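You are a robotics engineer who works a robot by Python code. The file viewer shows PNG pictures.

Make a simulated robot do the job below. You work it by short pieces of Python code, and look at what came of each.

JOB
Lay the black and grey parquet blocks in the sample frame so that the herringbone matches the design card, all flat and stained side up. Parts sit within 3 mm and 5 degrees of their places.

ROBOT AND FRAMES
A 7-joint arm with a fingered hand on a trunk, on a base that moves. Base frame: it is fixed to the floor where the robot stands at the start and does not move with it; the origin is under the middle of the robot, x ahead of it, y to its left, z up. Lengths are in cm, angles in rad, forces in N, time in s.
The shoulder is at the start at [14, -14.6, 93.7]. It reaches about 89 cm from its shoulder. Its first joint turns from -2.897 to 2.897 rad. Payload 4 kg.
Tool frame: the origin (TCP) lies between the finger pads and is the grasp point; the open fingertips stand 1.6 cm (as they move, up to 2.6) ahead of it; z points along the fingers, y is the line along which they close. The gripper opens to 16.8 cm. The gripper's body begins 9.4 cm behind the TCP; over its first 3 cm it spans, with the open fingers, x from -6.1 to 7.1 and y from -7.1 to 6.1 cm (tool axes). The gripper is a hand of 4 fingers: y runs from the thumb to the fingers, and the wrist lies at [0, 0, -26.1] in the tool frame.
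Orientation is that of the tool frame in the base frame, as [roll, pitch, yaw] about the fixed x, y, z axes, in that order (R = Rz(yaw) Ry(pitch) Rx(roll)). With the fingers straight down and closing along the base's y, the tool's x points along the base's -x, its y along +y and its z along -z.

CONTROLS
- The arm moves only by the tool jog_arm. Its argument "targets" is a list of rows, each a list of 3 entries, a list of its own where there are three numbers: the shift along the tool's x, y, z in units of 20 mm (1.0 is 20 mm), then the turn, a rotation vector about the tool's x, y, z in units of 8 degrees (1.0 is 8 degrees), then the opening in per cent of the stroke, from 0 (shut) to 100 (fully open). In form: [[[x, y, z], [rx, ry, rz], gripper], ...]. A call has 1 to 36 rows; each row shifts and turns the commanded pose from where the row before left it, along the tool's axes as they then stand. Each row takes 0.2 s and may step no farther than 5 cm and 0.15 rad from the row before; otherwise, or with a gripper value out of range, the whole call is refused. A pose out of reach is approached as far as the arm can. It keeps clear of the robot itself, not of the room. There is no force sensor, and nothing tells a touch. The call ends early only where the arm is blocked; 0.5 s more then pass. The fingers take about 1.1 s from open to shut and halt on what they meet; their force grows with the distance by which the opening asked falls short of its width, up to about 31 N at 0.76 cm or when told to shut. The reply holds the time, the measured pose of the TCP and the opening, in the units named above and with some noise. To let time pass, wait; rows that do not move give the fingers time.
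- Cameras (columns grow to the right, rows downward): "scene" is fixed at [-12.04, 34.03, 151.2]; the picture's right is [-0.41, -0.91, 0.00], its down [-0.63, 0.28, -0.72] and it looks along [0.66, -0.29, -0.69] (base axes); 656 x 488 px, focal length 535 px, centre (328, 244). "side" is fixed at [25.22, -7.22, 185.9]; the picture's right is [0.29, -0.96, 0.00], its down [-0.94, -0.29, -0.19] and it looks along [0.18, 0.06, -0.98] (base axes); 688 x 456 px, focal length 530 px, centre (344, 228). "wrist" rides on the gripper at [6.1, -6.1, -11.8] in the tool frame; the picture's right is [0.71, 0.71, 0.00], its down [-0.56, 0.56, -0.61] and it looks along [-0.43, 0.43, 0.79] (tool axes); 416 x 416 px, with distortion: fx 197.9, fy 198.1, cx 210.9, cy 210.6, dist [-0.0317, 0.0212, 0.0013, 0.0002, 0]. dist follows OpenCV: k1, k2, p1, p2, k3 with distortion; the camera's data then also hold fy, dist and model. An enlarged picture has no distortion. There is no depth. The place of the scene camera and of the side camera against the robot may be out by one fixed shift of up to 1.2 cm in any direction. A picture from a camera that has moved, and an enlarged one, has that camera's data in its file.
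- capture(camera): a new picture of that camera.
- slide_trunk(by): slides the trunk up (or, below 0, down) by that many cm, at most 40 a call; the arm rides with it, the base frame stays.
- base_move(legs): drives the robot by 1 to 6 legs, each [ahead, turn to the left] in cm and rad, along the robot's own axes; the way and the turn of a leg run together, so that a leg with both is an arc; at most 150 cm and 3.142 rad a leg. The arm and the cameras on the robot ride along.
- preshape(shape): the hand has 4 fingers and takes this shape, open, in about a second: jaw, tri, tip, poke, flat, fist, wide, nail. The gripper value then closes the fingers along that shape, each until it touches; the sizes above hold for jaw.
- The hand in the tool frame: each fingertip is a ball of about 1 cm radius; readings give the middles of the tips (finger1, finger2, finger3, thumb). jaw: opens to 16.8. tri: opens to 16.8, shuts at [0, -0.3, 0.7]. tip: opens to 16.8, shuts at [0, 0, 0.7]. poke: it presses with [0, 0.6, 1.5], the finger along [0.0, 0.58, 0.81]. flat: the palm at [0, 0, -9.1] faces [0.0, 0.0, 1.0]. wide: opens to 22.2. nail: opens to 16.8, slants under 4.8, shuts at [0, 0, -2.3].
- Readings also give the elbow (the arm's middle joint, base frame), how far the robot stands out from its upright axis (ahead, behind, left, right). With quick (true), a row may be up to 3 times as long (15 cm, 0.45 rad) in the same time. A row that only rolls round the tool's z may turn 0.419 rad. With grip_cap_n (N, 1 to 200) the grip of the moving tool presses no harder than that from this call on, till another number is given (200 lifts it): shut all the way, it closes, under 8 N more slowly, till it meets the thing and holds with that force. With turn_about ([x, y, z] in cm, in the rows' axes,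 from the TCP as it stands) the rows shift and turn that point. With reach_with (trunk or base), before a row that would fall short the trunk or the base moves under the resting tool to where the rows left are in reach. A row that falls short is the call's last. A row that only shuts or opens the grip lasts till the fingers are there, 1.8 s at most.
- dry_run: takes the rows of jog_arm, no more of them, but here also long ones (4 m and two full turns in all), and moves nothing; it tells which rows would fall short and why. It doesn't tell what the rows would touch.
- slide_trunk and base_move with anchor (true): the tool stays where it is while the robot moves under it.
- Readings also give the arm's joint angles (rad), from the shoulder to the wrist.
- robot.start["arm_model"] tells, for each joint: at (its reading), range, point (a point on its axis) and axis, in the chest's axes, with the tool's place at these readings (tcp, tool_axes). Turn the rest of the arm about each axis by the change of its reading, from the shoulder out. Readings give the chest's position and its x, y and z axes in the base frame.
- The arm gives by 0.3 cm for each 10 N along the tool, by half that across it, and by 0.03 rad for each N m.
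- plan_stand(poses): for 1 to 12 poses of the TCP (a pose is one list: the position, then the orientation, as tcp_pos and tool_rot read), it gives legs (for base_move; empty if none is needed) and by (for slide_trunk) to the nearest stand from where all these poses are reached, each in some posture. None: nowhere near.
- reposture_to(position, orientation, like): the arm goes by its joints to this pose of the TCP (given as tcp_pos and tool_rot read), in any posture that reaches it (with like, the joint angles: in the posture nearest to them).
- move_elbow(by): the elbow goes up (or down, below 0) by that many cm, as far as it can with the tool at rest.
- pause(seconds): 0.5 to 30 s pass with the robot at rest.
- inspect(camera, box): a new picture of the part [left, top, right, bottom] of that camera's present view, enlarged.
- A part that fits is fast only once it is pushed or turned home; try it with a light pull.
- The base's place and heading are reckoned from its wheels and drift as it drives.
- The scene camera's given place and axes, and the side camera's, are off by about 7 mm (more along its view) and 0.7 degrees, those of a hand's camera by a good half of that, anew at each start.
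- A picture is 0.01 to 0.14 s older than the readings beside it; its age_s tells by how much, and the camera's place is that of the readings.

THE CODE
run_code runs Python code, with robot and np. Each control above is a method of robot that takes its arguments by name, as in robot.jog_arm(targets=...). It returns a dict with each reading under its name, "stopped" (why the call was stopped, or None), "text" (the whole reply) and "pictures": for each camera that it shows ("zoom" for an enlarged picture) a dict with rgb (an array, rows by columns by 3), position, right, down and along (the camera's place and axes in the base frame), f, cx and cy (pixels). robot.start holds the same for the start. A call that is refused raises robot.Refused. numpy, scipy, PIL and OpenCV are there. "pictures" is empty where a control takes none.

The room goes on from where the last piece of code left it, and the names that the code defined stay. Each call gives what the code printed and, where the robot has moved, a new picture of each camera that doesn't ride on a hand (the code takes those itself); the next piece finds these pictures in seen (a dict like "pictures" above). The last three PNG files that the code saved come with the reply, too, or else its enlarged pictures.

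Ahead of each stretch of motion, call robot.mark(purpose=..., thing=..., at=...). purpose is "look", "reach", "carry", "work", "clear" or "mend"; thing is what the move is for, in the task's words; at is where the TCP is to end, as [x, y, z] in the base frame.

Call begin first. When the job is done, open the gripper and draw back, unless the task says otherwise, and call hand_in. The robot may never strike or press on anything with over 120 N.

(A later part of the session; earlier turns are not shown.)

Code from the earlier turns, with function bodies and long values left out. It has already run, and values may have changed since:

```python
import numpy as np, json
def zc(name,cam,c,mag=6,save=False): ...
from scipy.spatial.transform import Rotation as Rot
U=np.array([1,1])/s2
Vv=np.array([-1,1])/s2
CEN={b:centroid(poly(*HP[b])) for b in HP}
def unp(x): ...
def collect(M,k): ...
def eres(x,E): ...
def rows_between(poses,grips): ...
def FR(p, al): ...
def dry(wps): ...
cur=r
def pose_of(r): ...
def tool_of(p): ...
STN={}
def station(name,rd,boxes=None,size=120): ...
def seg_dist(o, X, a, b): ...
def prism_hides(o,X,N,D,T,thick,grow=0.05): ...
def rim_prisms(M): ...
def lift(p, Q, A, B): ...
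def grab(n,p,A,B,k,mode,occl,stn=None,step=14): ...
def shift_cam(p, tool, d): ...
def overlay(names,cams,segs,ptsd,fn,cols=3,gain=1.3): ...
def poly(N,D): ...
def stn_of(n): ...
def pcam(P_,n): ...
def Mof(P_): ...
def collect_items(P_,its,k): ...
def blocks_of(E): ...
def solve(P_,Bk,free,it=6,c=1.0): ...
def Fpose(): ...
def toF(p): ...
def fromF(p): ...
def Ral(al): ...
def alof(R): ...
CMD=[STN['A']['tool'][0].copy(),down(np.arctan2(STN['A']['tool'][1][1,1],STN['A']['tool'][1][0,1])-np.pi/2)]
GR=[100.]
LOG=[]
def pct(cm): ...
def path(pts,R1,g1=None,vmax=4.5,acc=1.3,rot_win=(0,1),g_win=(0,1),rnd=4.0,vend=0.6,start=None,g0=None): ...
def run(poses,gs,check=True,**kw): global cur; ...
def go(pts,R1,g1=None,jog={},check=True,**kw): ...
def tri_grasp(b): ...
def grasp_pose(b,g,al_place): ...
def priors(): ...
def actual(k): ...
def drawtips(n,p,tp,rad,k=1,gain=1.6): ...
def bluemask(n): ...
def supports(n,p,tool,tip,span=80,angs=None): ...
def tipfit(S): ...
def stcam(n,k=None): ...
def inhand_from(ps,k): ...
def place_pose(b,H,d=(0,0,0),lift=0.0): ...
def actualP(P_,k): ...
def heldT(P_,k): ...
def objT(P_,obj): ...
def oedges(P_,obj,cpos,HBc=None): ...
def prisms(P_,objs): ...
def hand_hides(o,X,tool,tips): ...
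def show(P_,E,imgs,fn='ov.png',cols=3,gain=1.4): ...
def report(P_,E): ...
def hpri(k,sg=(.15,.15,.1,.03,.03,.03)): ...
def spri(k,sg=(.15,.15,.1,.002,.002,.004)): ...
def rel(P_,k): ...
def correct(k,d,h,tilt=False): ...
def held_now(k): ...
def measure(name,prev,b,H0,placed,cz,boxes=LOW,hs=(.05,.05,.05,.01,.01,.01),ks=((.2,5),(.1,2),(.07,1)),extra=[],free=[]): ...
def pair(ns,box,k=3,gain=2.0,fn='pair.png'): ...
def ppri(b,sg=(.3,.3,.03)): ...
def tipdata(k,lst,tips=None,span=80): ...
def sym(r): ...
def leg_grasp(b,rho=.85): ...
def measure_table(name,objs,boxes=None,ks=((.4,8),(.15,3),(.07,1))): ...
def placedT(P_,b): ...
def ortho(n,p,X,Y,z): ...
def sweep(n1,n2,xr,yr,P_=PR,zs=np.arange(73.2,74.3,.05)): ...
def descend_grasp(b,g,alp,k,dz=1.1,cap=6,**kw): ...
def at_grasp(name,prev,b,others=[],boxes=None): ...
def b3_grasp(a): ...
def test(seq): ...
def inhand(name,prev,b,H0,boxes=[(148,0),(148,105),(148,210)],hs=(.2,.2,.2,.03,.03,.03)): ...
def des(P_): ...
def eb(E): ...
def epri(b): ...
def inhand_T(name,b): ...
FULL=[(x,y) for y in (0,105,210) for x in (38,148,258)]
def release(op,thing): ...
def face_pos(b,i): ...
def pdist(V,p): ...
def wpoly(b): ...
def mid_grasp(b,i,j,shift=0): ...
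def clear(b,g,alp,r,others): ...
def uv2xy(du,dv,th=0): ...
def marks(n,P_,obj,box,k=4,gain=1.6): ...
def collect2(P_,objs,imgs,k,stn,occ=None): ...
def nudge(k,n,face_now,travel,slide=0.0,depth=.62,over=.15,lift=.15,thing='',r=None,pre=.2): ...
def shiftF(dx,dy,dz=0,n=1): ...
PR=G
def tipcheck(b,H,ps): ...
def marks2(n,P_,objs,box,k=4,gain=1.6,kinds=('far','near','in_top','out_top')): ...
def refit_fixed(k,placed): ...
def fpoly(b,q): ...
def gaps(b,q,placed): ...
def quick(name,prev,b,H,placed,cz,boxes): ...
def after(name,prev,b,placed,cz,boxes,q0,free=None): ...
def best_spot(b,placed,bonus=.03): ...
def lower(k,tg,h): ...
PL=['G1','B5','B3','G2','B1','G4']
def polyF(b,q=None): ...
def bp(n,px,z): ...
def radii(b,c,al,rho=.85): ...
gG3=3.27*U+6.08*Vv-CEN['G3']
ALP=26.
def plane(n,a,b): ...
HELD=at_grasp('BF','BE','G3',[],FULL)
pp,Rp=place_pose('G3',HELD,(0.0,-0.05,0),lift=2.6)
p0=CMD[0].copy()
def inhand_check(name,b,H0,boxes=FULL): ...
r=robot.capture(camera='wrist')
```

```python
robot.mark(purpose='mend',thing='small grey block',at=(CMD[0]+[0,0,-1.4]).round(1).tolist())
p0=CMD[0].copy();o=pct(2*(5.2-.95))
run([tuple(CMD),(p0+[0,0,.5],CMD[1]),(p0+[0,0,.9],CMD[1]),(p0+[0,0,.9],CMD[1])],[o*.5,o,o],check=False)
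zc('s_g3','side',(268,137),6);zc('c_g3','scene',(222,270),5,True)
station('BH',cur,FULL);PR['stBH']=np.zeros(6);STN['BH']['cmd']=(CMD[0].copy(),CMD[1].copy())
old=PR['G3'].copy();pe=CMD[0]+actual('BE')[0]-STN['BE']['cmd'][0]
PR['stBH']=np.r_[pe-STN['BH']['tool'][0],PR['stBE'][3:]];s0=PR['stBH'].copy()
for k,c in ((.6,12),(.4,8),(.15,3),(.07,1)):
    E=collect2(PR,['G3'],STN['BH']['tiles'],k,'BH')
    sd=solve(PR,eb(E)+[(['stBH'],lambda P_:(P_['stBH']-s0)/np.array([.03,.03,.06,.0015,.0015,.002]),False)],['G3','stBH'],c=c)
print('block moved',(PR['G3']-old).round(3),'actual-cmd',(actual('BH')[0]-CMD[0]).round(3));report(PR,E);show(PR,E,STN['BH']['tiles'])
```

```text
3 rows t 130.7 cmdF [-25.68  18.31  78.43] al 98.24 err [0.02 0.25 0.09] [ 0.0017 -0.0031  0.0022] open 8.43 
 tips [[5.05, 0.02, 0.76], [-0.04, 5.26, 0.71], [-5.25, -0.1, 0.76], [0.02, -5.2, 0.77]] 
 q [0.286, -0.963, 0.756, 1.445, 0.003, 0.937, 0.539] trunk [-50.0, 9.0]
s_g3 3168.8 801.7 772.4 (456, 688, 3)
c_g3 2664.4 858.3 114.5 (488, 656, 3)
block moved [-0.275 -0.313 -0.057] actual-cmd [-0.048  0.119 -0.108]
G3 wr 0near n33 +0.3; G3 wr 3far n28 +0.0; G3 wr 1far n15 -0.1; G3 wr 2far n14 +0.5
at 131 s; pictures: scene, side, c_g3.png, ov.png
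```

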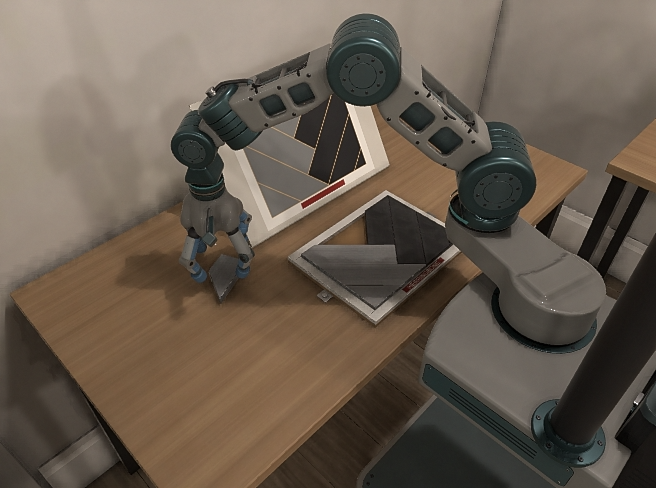

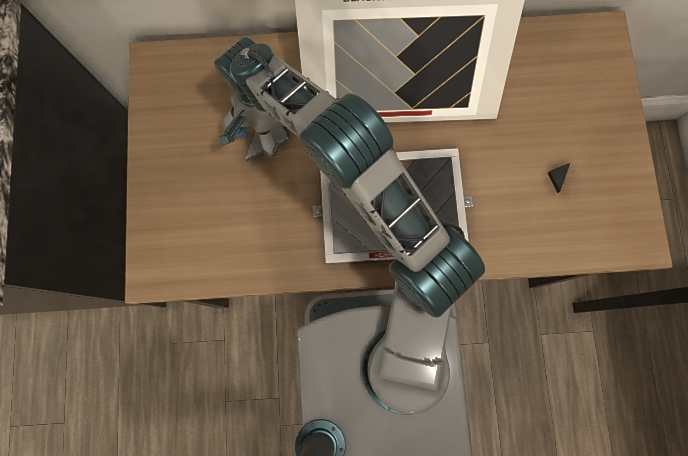

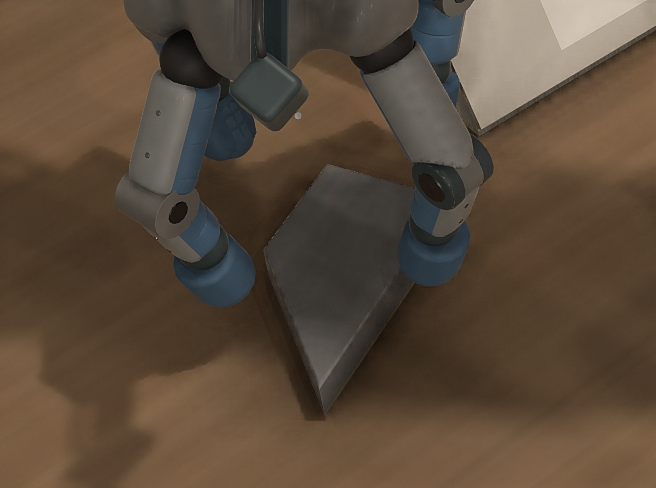

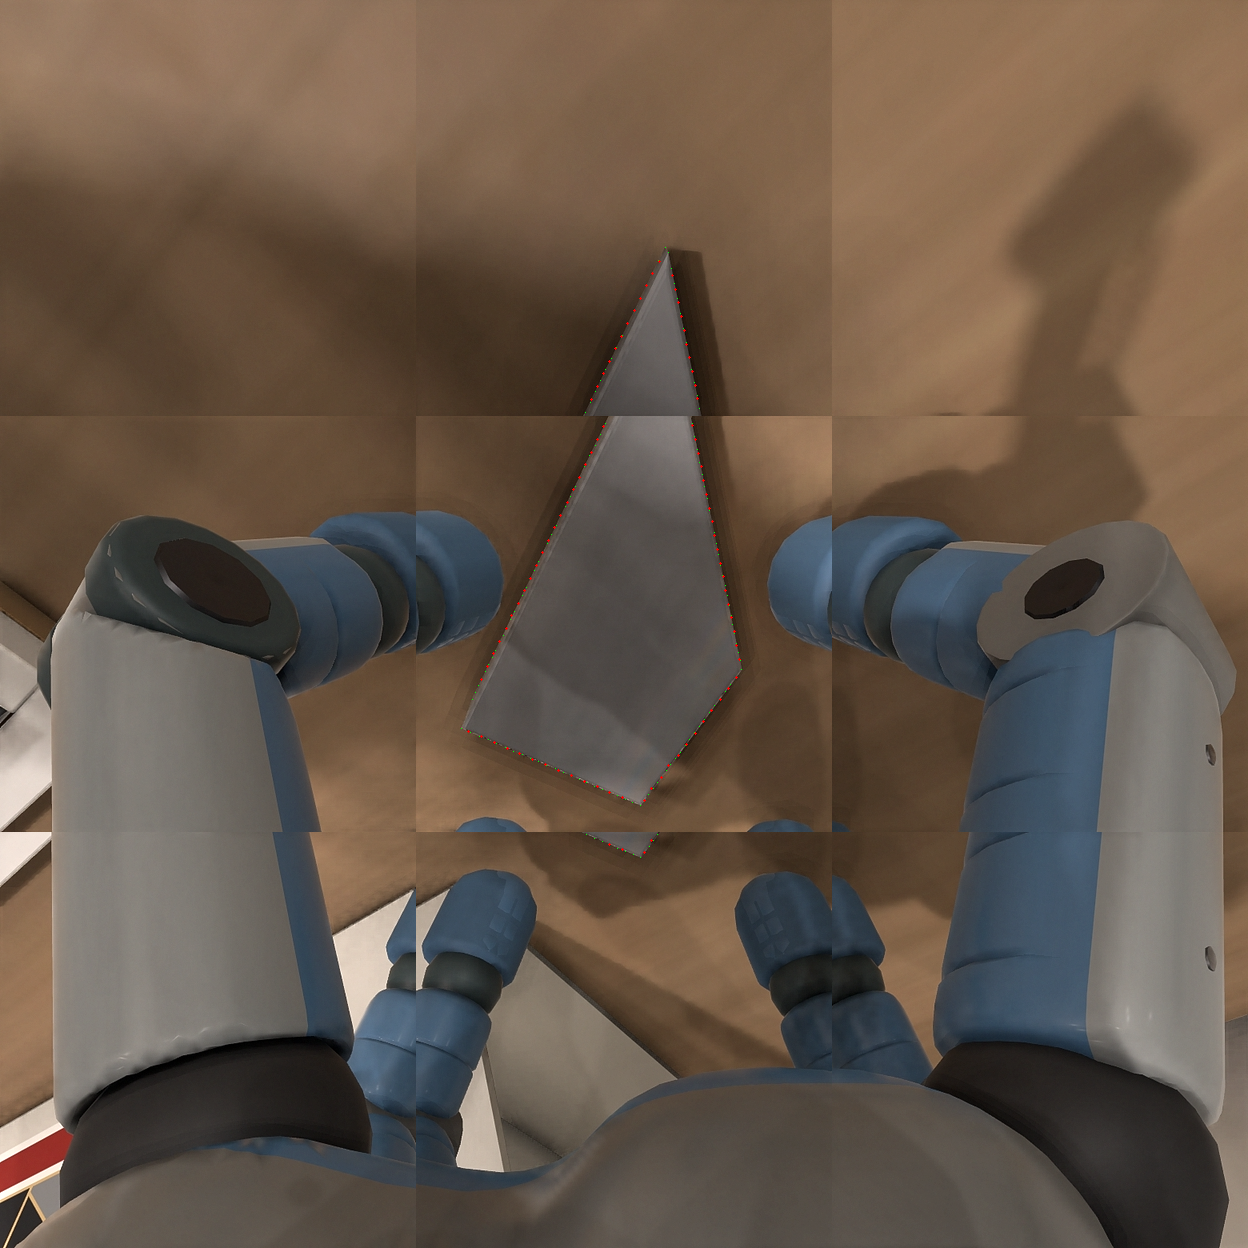

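```python
gG3=3.05*U+6.42*Vv-CEN['G3'];ALP=30.
print(radii('G3',gG3,ALP,.92).round(2));clear('G3',gG3,ALP,5.2,['B4'])
pa,Ra=actual('BH');off=pa-CMD[0];yo=Rot.from_matrix(Ra@CMD[1].T).as_rotvec()[2]
xy,al=grasp_pose('G3',gG3,ALP);tgt=np.r_[xy,PR['z'][0]+.66]-off;Rg=Ral(al-np.degrees(yo));p0=CMD[0].copy();d=tgt-p0;print(d.round(2),al,alof(CMD[1]))
ps=[tuple(CMD),(p0+d*[.8,.8,.15],Rg),(p0+d*[1,1,.5],Rg),(p0+d*[1,1,.85],Rg),(tgt,Rg),(tgt,Rg),(tgt,Rg)]
gs=[GR[0]]*5+[0]
run(ps,gs,grip_cap_n=6)
for i in range(2):
    cur=robot.pause(seconds=.6);print(cur['time'],cur['fingertips'],cur['opening'])
HELD=at_grasp('BI','BH','G3',[],FULL)
```

```text
[3.61 4.5  3.9  4.48]
G3 [-25.8  17.6] 99.1 [[1.53, 62.0], [0.56, 65.0], [1.24, 58.1], [0.69, 54.73]]
[-0.68 -0.29 -2.26] 99.11999836644165 98.24077065572462
6 rows t 133.2 cmdF [-25.64  17.57  76.17] al 98.92 err [-0.19  0.27 -0.01] [ 0.0009 -0.0036 -0.0006] open 5.93 
 tips [[4.37, -0.02, 0.7], [0.05, 3.59, 0.69], [-4.4, 0.03, 0.71], [0.03, -3.73, 0.65]] 
 q [0.293, -0.983, 0.785, 1.482, 0.003, 0.871, 0.541] trunk [-50.0, 9.0]
133.8 [[4.32, -0.01, 0.74], [-0.03, 3.59, 0.62], [-4.27, 0.03, 0.57], [0.03, -3.73, 0.65]] 5.82
134.4 [[4.32, -0.01, 0.74], [-0.03, 3.59, 0.62], [-4.27, 0.03, 0.57], [0.03, -3.73, 0.65]] 5.82
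reading-expected [-0.024  0.153  0.039]
block moved [0.033 0.061 0.016] tcp above top 0.662
G3 wr 0near n25 +0.5; G3 wr 3far n23 +0.0; G3 wr 0neartop n30 -0.5; G3 wr 1far n10 +0.0; G3 wr 2far n9 +0.5
in hand [ 0.457 -0.587  0.659]
at 134 s; pictures: scene, side, ov.png
```

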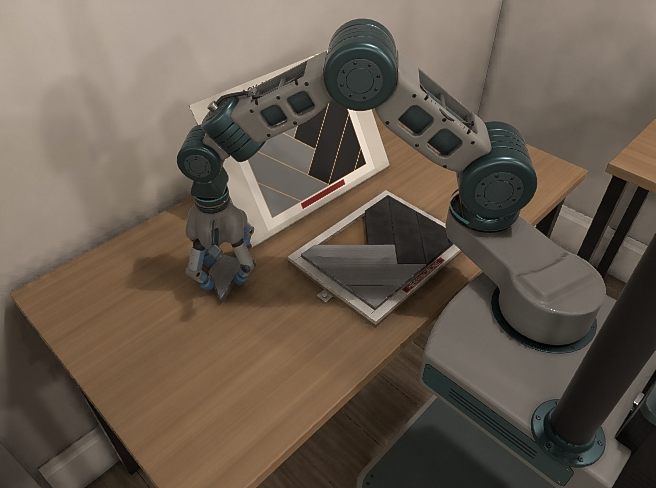

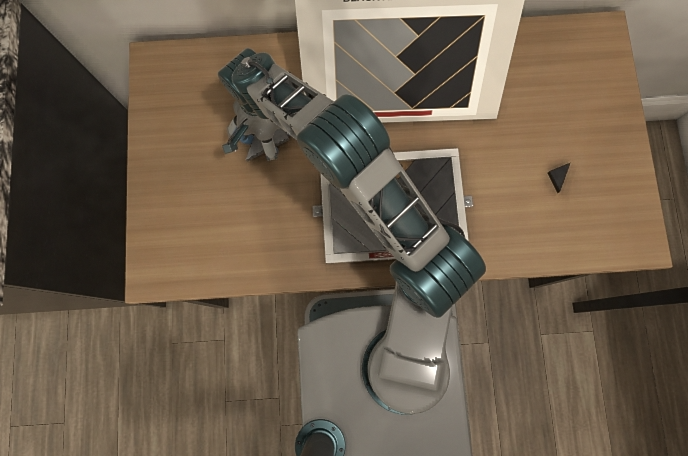

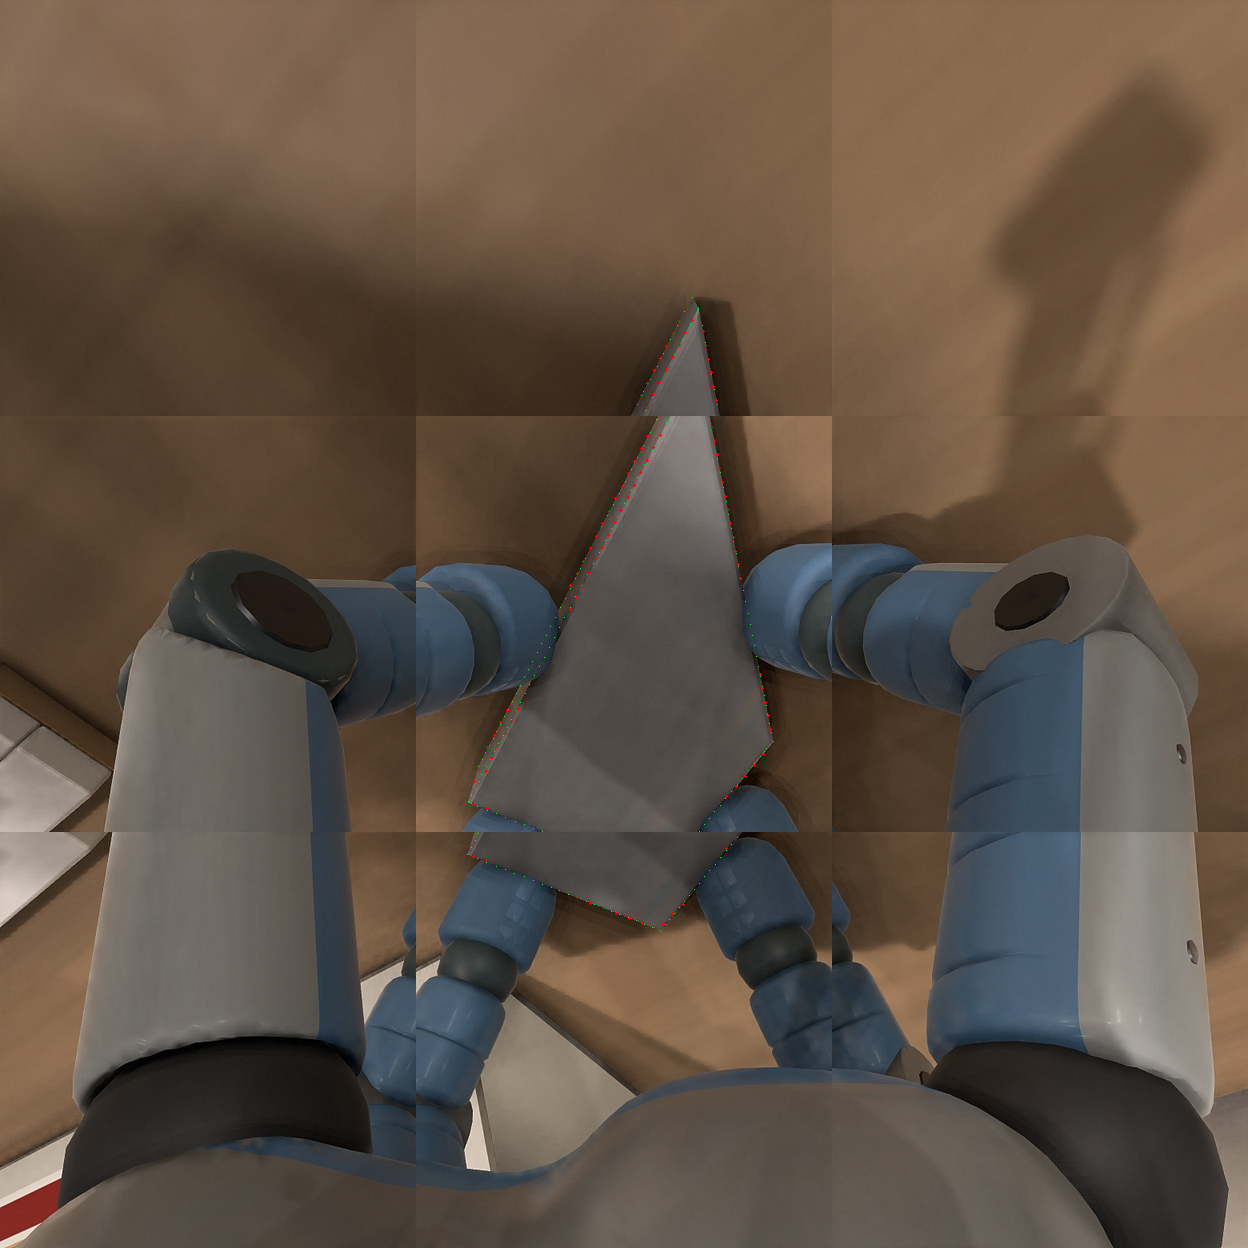

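```python
pp,Rp=place_pose('G3',HELD,(0.0,-0.05,0),lift=2.5);print(toF(pp),alof(Rp))
robot.mark(purpose='carry',thing='small grey block',at=pp.round(1).tolist())
p0=CMD[0].copy();run([tuple(CMD),(p0+[0,0,.6],CMD[1]),(p0+[0,0,1.5],CMD[1])],[0,0],check=False)
inhand_check('BJ','G3',HELD)
```

```text
[-2.42771709  6.64840217 79.35699182] 28.819820692290754
2 rows t 135.3 cmdF [-25.64  17.57  77.67] al 98.92 err [-0.05  0.25 -0.08] [ 0.0009 -0.0036 -0.0006] open 5.82 
 tips [[4.32, -0.01, 0.74], [-0.03, 3.59, 0.62], [-4.27, 0.03, 0.57], [0.03, -3.73, 0.65]] 
 q [0.291, -0.979, 0.754, 1.482, 0.003, 0.902, 0.539] trunk [-50.0, 9.0]
in hand change [ 0.007 -0.015 -0.05   0.004  0.007 -0.001] [0.005 0.007 0.02  0.003 0.004 0.001]
hBJ wr 0near n25 +0.2; hBJ wr 3far n24 +0.0; hBJ wr 0neartop n30 -0.3; hBJ wr 1far n10 -0.1; hBJ wr 2far n9 +0.3
at 135 s; pictures: scene, side, ov.png
```

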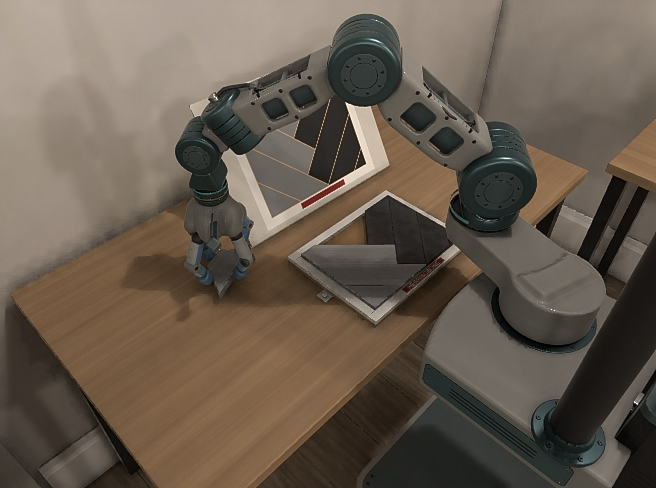

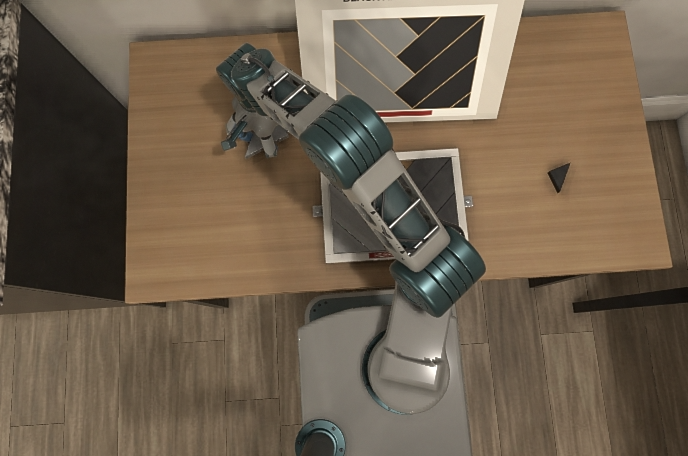

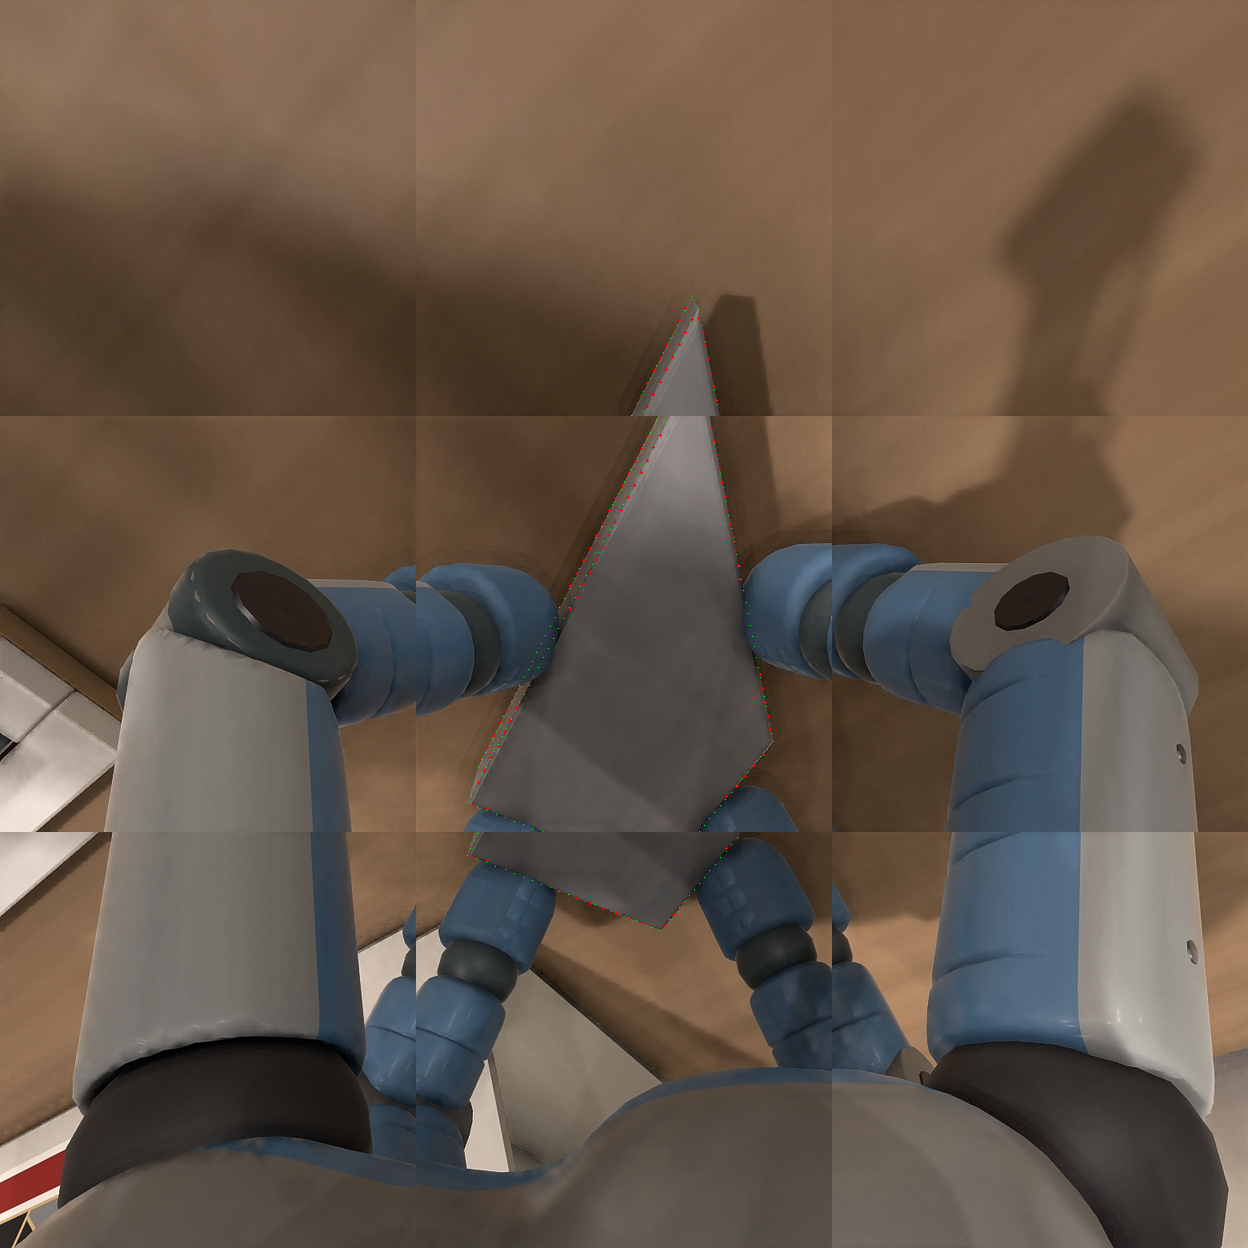

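```python
p0=CMD[0].copy();f0=toF(p0)
pts=[fromF([f0[0]-.2,f0[1]-2.5,80.3]),fromF([-23.5,8.5,81.3]),np.r_[pp[:2],81.6],pp]
ps,gs=path(pts,Rp,rot_win=(.12,.88),rnd=5,acc=1.0,vmax=3.8)
print(np.array([np.r_[toF(p),alof(R)] for p,R in ps]).round(1).tolist(),tipcheck('G3',HELD,ps))
run(ps,gs)
E=measure('BK','X0','G3',HELD,PL,(fromF([-1,5,77]),4),boxes=FULL,hs=(.02,.02,.02,.004,.004,.004),ks=((.35,8),(.15,3),(.07,1)))
```

```text
[[-25.6, 17.6, 77.7, 98.9], [-25.7, 17.1, 78.2, 98.9], [-25.7, 15.9, 79.4, 94.6], [-25.2, 13.5, 80.4, 86.9], [-23.8, 10.2, 81.0, 79.2], [-20.5, 8.4, 81.3, 71.6], [-16.8, 7.9, 81.4, 63.9], [-13.0, 7.6, 81.4, 56.2], [-9.3, 7.2, 81.5, 48.5], [-5.7, 6.9, 81.5, 40.8], [-3.2, 6.7, 81.2, 33.1], [-2.4, 6.6, 80.0, 28.8], [-2.4, 6.6, 79.4, 28.8]] 6.2
12 rows t 138.2 cmdF [-2.43  6.65 79.36] al 28.82 err [-0.14  0.25 -0.06] [ 0.0031  0.0021 -0.0022] open 5.9 
 tips [[4.36, -0.04, 0.65], [-0.04, 3.44, 0.61], [-4.27, 0.03, 0.57], [0.03, -3.73, 0.65]] 
 q [0.73, -1.138, 0.251, 2.246, -0.005, 0.646, 1.487] trunk [-50.0, 9.0]
c_BK 2140.3 200.0 292.0 (488, 656, 3)
actual-cmd [ 0.04   0.14  -0.054] [0.0105 0.0023 0.0027] st [ 0.11  -0.127 -0.001  0.008 -0.001  0.005] sd [0.003 0.004 0.006 0.001 0.    0.   ]
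in hand [ 0.013 -0.013 -0.002 -0.006 -0.003  0.001] [0.004 0.006 0.01  0.002 0.002 0.001]
G3 bottom offset [-0.155  0.043] turn 0.0019 bottom above floor [2.51 2.44 2.41 2.45]
F wr 0out_top n21 -3.3; F wr 3out_top n51 -0.1; F wr 1out_top n9 -0.1; F wr 3in_bot n2 +1.7; F sc 0in_top n17 +0.1; F sc 0out_bot n15 -0.3; F sc 1in_top n16 +0.4; F sc 1out_bot n3 -0.4; F sc 2out_top n17 +0.1; F sc 3in_bot n2 -0.3; F sc 3out_top n8 +0.1; pG1 sc 2far n16 -0.1; pG1 sc 0neartop n3 -0.0; pG1 sc 1neartop n2 +0.4; pB3 sc 2far n7 +0.1; pB3 sc 0neartop n5 -0.2; pB3 sc 3neartop n15 -1.8; pG2 wr 0far n27 +0.2; pG2 wr 3neartop n28 +0.5; pG2 wr 2far n11 +0.1; pG2 sc 3far n31 -0.2; pG2 sc 0neartop n10 -0.2; pG2 sc 1neartop n16 +0.9; pG2 sc 2neartop n9 +0.1; pB1 wr 3neartop n14 +0.7; pB1 sc 1far n15 +1.0; pB1 sc 2far n8 -0.4; pB1 sc 0neartop n8 +0.3; pB1 sc 3neartop n15 -1.7; pG4 wr 0far n18 +0.2; pG4 wr 1far n29 -0.2; pG4 wr 3far n36 +0.1; pG4 wr 4far n19 +0.3; pG4 sc 2far n5 -0.5; pG4 sc 3far n19 -0.0; pG4 sc 4far n4 -1.3; pG4 sc 0neartop n5 -0.4; pG4 sc 1neartop n23 -0.1; pB2 wr 0neartop n11 -0.7; pB2 wr 1far n14 +0.3; pB2 sc 1far n10 -1.1; pB2 sc 2far n4 +0.6; pB2 sc 3near n1 -0.1; pB2 sc 0neartop n7 -0.8; pB2 sc 3neartop n4 -0.2; hBK wr 0near n27 +0.1; hBK wr 3far n23 +0.0; hBK wr 0neartop n29 +0.1; hBK wr 1far n10 +0.0; hBK wr 2far n7 +0.6; hBK sc 0near n1 -0.1; hBK sc 1far n3 +1.3; hBK sc 2far n2 -0.8; hBK sc 3far n4 -0.5; hBK sc 0neartop n5 +2.1
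at 138 s; pictures: scene, side, ov.png, ov2.png
```

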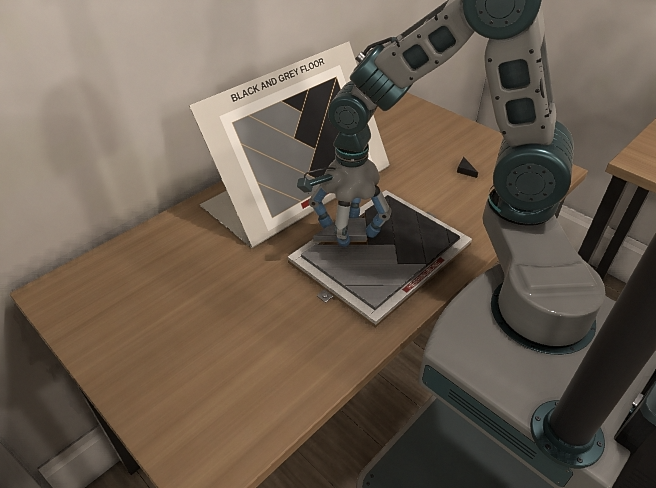

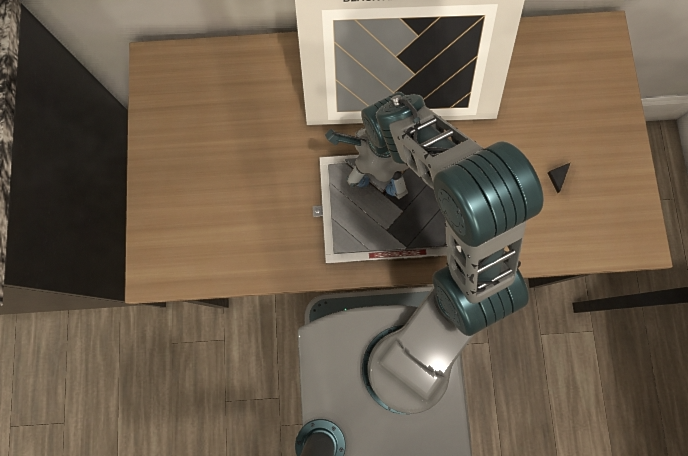

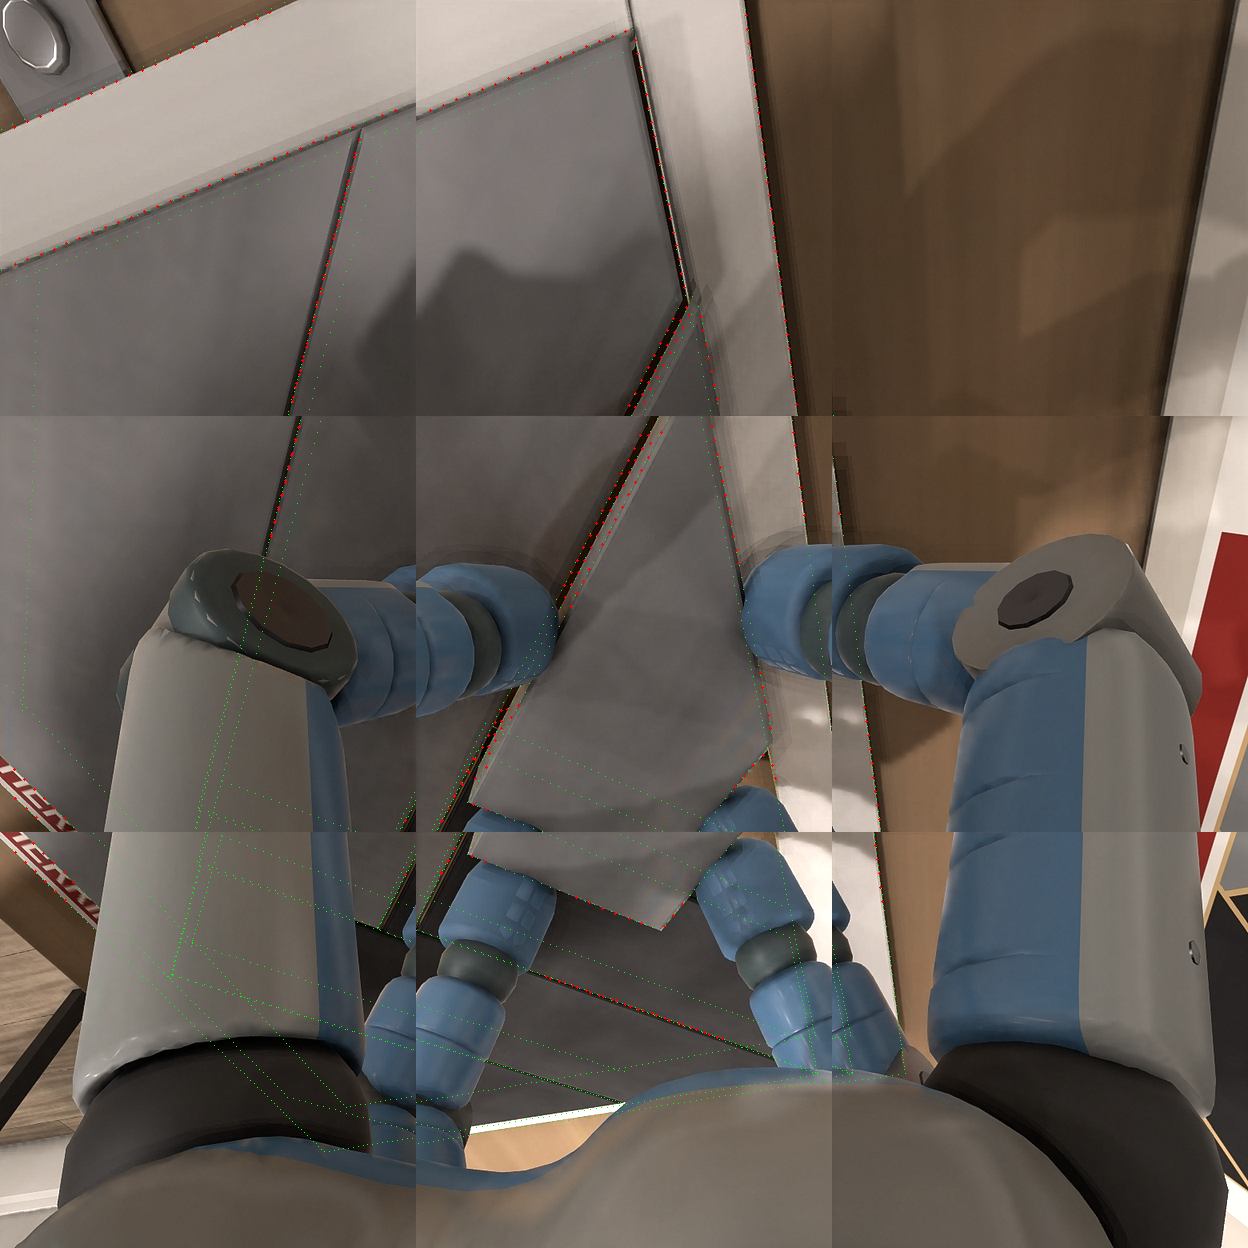

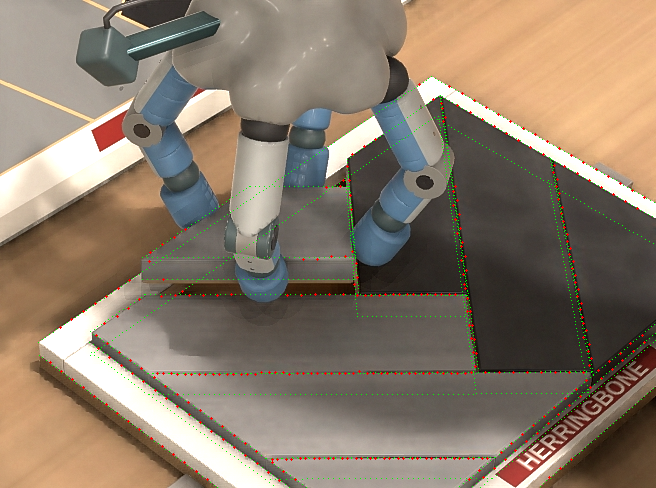

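```python
tg=(.05,-.07,0);H=held_now('BK');print(H[1])
lower('BK',tg,2.27-H[1][2])
q,g=quick('BL','BK','G3',H,PL,(fromF([-1,5,77]),4),FULL)
```

```text
[ 0.47033784 -0.59975616  0.65707498]
G3 bottom offset [-0.155  0.043] turn 0.0019 bottom above floor [2.51 2.44 2.41 2.45]
3 rows t 139.4 cmdF [-2.22  6.53 78.51] al 28.71 err [-0.19  0.29 -0.1 ] [0.0031 0.0021 0.0008] open 5.93 
 tips [[4.36, -0.04, 0.65], [-0.04, 3.44, 0.61], [-4.27, 0.03, 0.57], [0.03, -3.73, 0.65]] 
 q [0.733, -1.136, 0.272, 2.258, -0.005, 0.614, 1.484] trunk [-50.0, 9.0]
c_BL 2140.3 200.0 292.0 (488, 656, 3)
F wr 0out_top n13 -3.0; F wr 3out_top n60 -0.0; F wr 3in_bot n3 -0.6; F wr 1out_top n7 -0.1; F sc 0in_top n17 +0.1; F sc 0out_bot n15 -0.3; F sc 1in_top n16 +0.4; F sc 1out_bot n3 -0.7; F sc 2out_top n17 +0.1; F sc 3out_top n8 +0.2; pG1 sc 2far n16 -0.2; pG1 sc 0neartop n3 -0.1; pG1 sc 1neartop n2 +0.5; pB3 sc 2far n7 +0.1; pB3 sc 0neartop n5 -0.2; pB3 sc 3neartop n15 -1.7; pG2 wr 0far n26 +0.3; pG2 wr 3neartop n30 +0.7; pG2 wr 2far n10 +0.7; pG2 sc 3far n31 -0.2; pG2 sc 0neartop n10 -0.2; pG2 sc 1neartop n16 +0.9; pG2 sc 2neartop n9 +0.1; pB1 wr 3neartop n10 +0.7; pB1 sc 1far n15 +1.0; pB1 sc 2far n8 -0.4; pB1 sc 0neartop n8 +0.3; pB1 sc 3neartop n15 -1.7; pG4 wr 0far n18 -0.3; pG4 wr 1far n31 -0.3; pG4 wr 3far n31 -0.5; pG4 wr 4far n20 -0.0; pG4 sc 2far n5 -0.5; pG4 sc 3far n18 +0.1; pG4 sc 4far n4 -1.0; pG4 sc 0neartop n5 -0.4; pG4 sc 1neartop n23 +0.1; pB2 wr 0neartop n10 -0.5; pB2 wr 1far n10 +0.2; pB2 sc 1far n10 -1.0; pB2 sc 2far n1 +0.6; pB2 sc 3near n1 +0.0; pB2 sc 0neartop n7 -0.7; pB2 sc 3neartop n3 -0.2; hBL wr 0near n26 +0.3; hBL wr 3far n22 +1.5; hBL wr 0neartop n31 -1.5; hBL wr 1far n11 -0.0; hBL wr 2far n7 +0.7; hBL sc 0near n9 +0.7; hBL sc 1far n3 +0.3; hBL sc 2far n2 -0.9; hBL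 sc 3far n4 +1.5; hBL sc 0neartop n11 -1.2
G3 bottom offset [ 0.013 -0.087] turn 0.0014 bottom above floor [1.63 1.58 1.55 1.57]
u,v -0.052 -0.071 {'T': 0.131, 'G4': 0.054, 'B2': 0.105}
at 139 s; pictures: scene, side, ov.png, ov2.png
```

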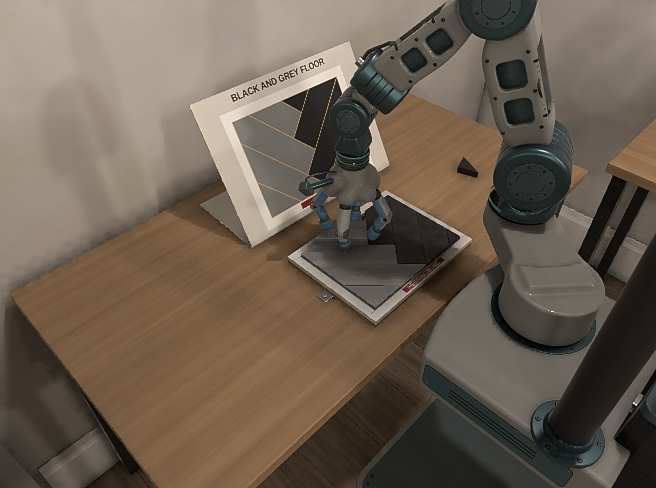

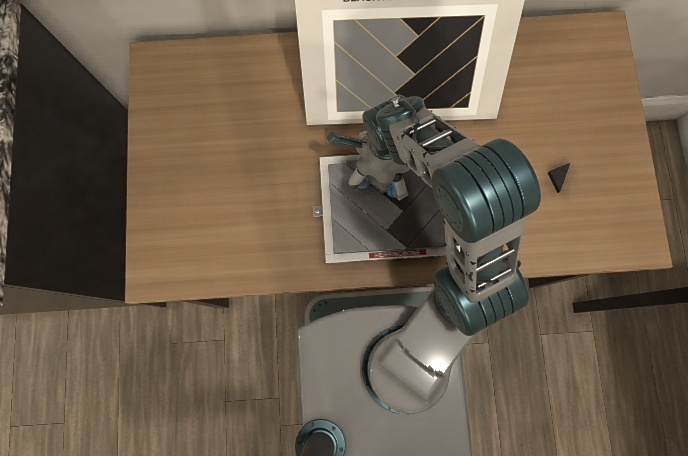

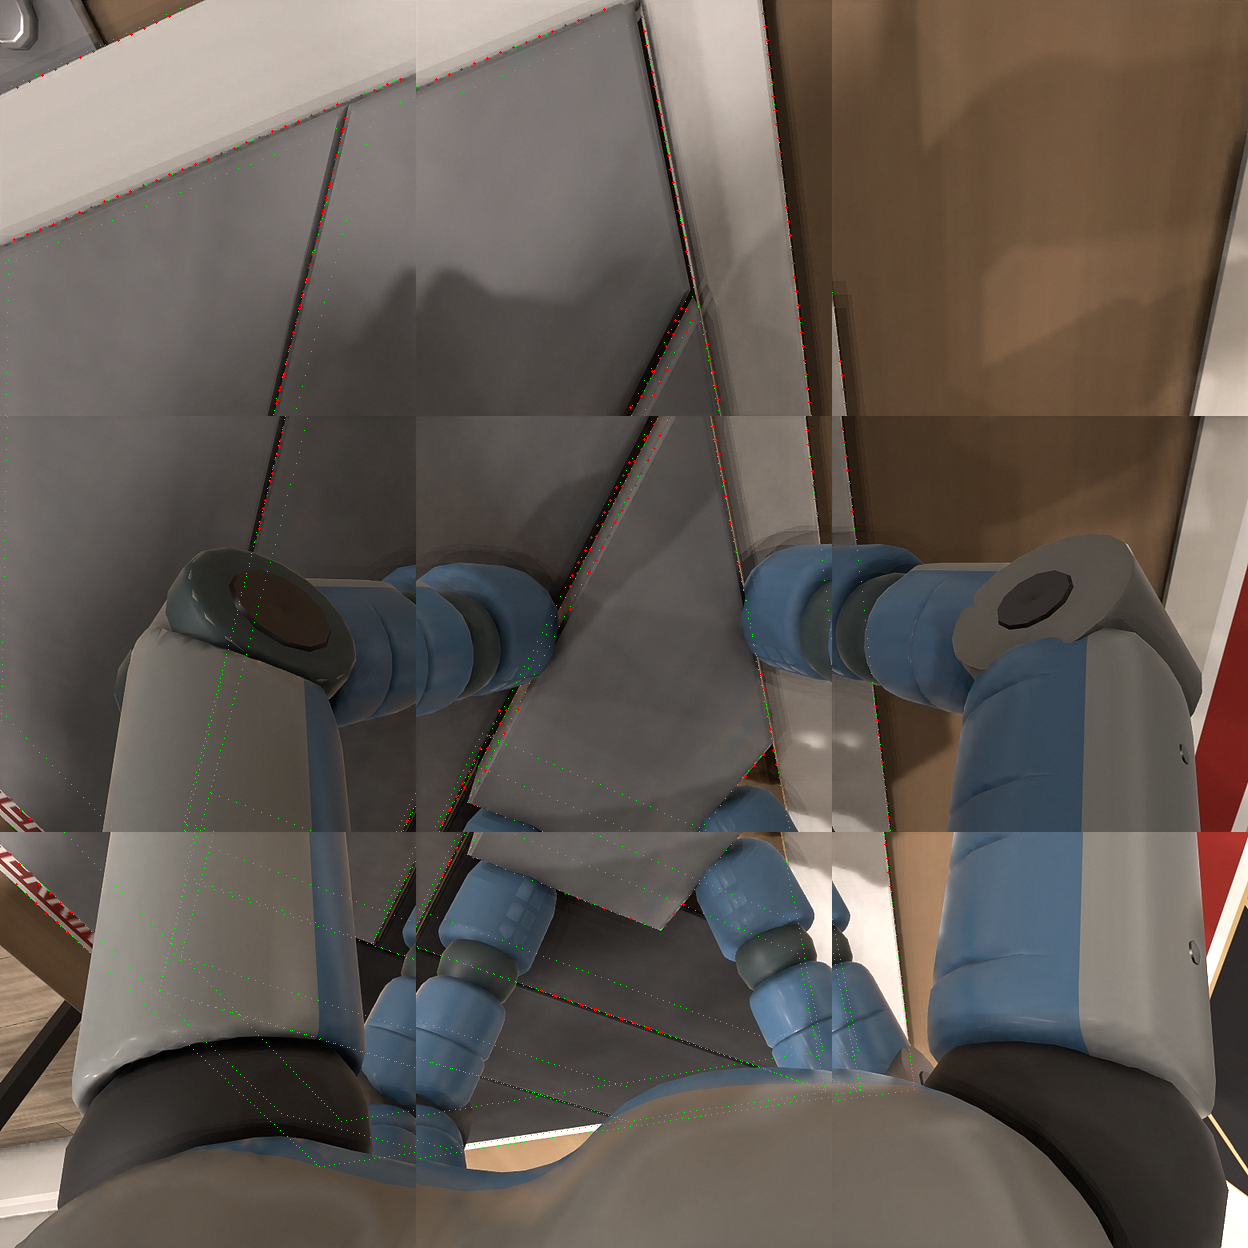

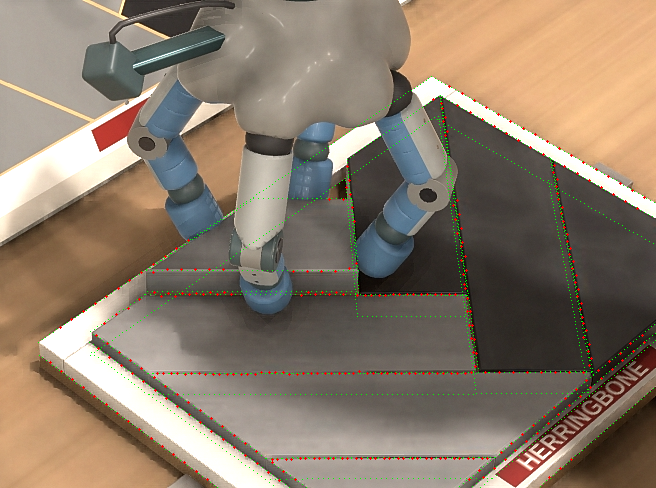

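```python
release(2*(5.0-.95),'small grey block')
after('BM','BL','G3',PL,(fromF([-1,5,77]),4),FULL,q)
```

```text
2 rows t 140.7 cmdF [-2.22  6.53 78.51] al 28.71 err [-0.19  0.3  -0.07] [0.0031 0.0021 0.0008] open 8.12 
 tips [[5.11, 0.02, 0.69], [0.04, 5.01, 0.6], [-4.99, 0.02, 0.54], [-0.02, -5.0, 0.7]] 
 q [0.733, -1.136, 0.271, 2.258, -0.005, 0.614, 1.484] trunk [-50.0, 9.0]
c_BM 2140.3 200.0 292.0 (488, 656, 3)
F wr 0out_top n14 -3.2; F wr 3out_top n62 -0.0; F wr 3in_bot n9 -0.5; F wr 1out_top n2 -0.3; F sc 0in_top n17 +0.1; F sc 0out_bot n15 -0.3; F sc 1in_top n16 +0.4; F sc 1out_bot n3 -0.5; F sc 2out_top n17 +0.1; F sc 3in_bot n3 +0.6; F sc 3out_top n13 +0.2; pG1 sc 2far n16 -0.2; pG1 sc 0neartop n3 -0.1; pG1 sc 1neartop n2 +0.4; pB3 sc 2far n7 +0.1; pB3 sc 0neartop n5 -0.3; pB3 sc 3neartop n15 -1.8; pG2 wr 0far n26 +0.1; pG2 wr 3neartop n28 +0.8; pG2 wr 2far n6 +0.7; pG2 sc 3far n31 -0.2; pG2 sc 0neartop n10 -0.2; pG2 sc 1neartop n16 +0.9; pG2 sc 2neartop n9 +0.1; pB1 wr 3neartop n11 +0.8; pB1 sc 1far n15 +1.0; pB1 sc 2far n8 -0.4; pB1 sc 0neartop n8 +0.3; pB1 sc 3neartop n13 +0.1; pG4 wr 0far n18 -0.3; pG4 wr 1far n29 -0.2; pG4 wr 3far n51 -0.5; pG4 wr 4far n20 +0.1; pG4 sc 2far n5 -0.5; pG4 sc 3far n17 -0.1; pG4 sc 4far n4 -1.2; pG4 sc 0neartop n5 -0.4; pG4 sc 1neartop n23 -0.4; pB2 wr 0neartop n14 -0.4; pB2 wr 3near n5 +1.9; pB2 wr 3neartop n26 +1.1; pB2 wr 1far n10 -0.0; pB2 sc 1far n8 -1.1; pB2 sc 2far n1 +0.6; pB2 sc 3near n3 +0.0; pB2 sc 0neartop n7 -0.6; pB2 sc 3neartop n9 -0.2; pG3 wr 0near n33 +1.6; pG3 wr 3far n27 +0.2; pG3 wr 0neartop n34 +0.5; pG3 wr 1far n20 +0.4; pG3 wr 2far n15 +0.8; pG3 sc 1far n5 +1.0; pG3 sc 2far n4 +0.1; pG3 sc 3far n6 +0.1; pG3 sc 0neartop n10 +0.5
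actual-cmd [ 0.017  0.183 -0.054]
G3 [ 0.221  0.026 -0.001] u,v 0.174 -0.138 {'T': 0.015, 'G4': 0.295, 'B2': 0.043}
at 141 s; pictures: scene, side, ov.png, ov2.png
```

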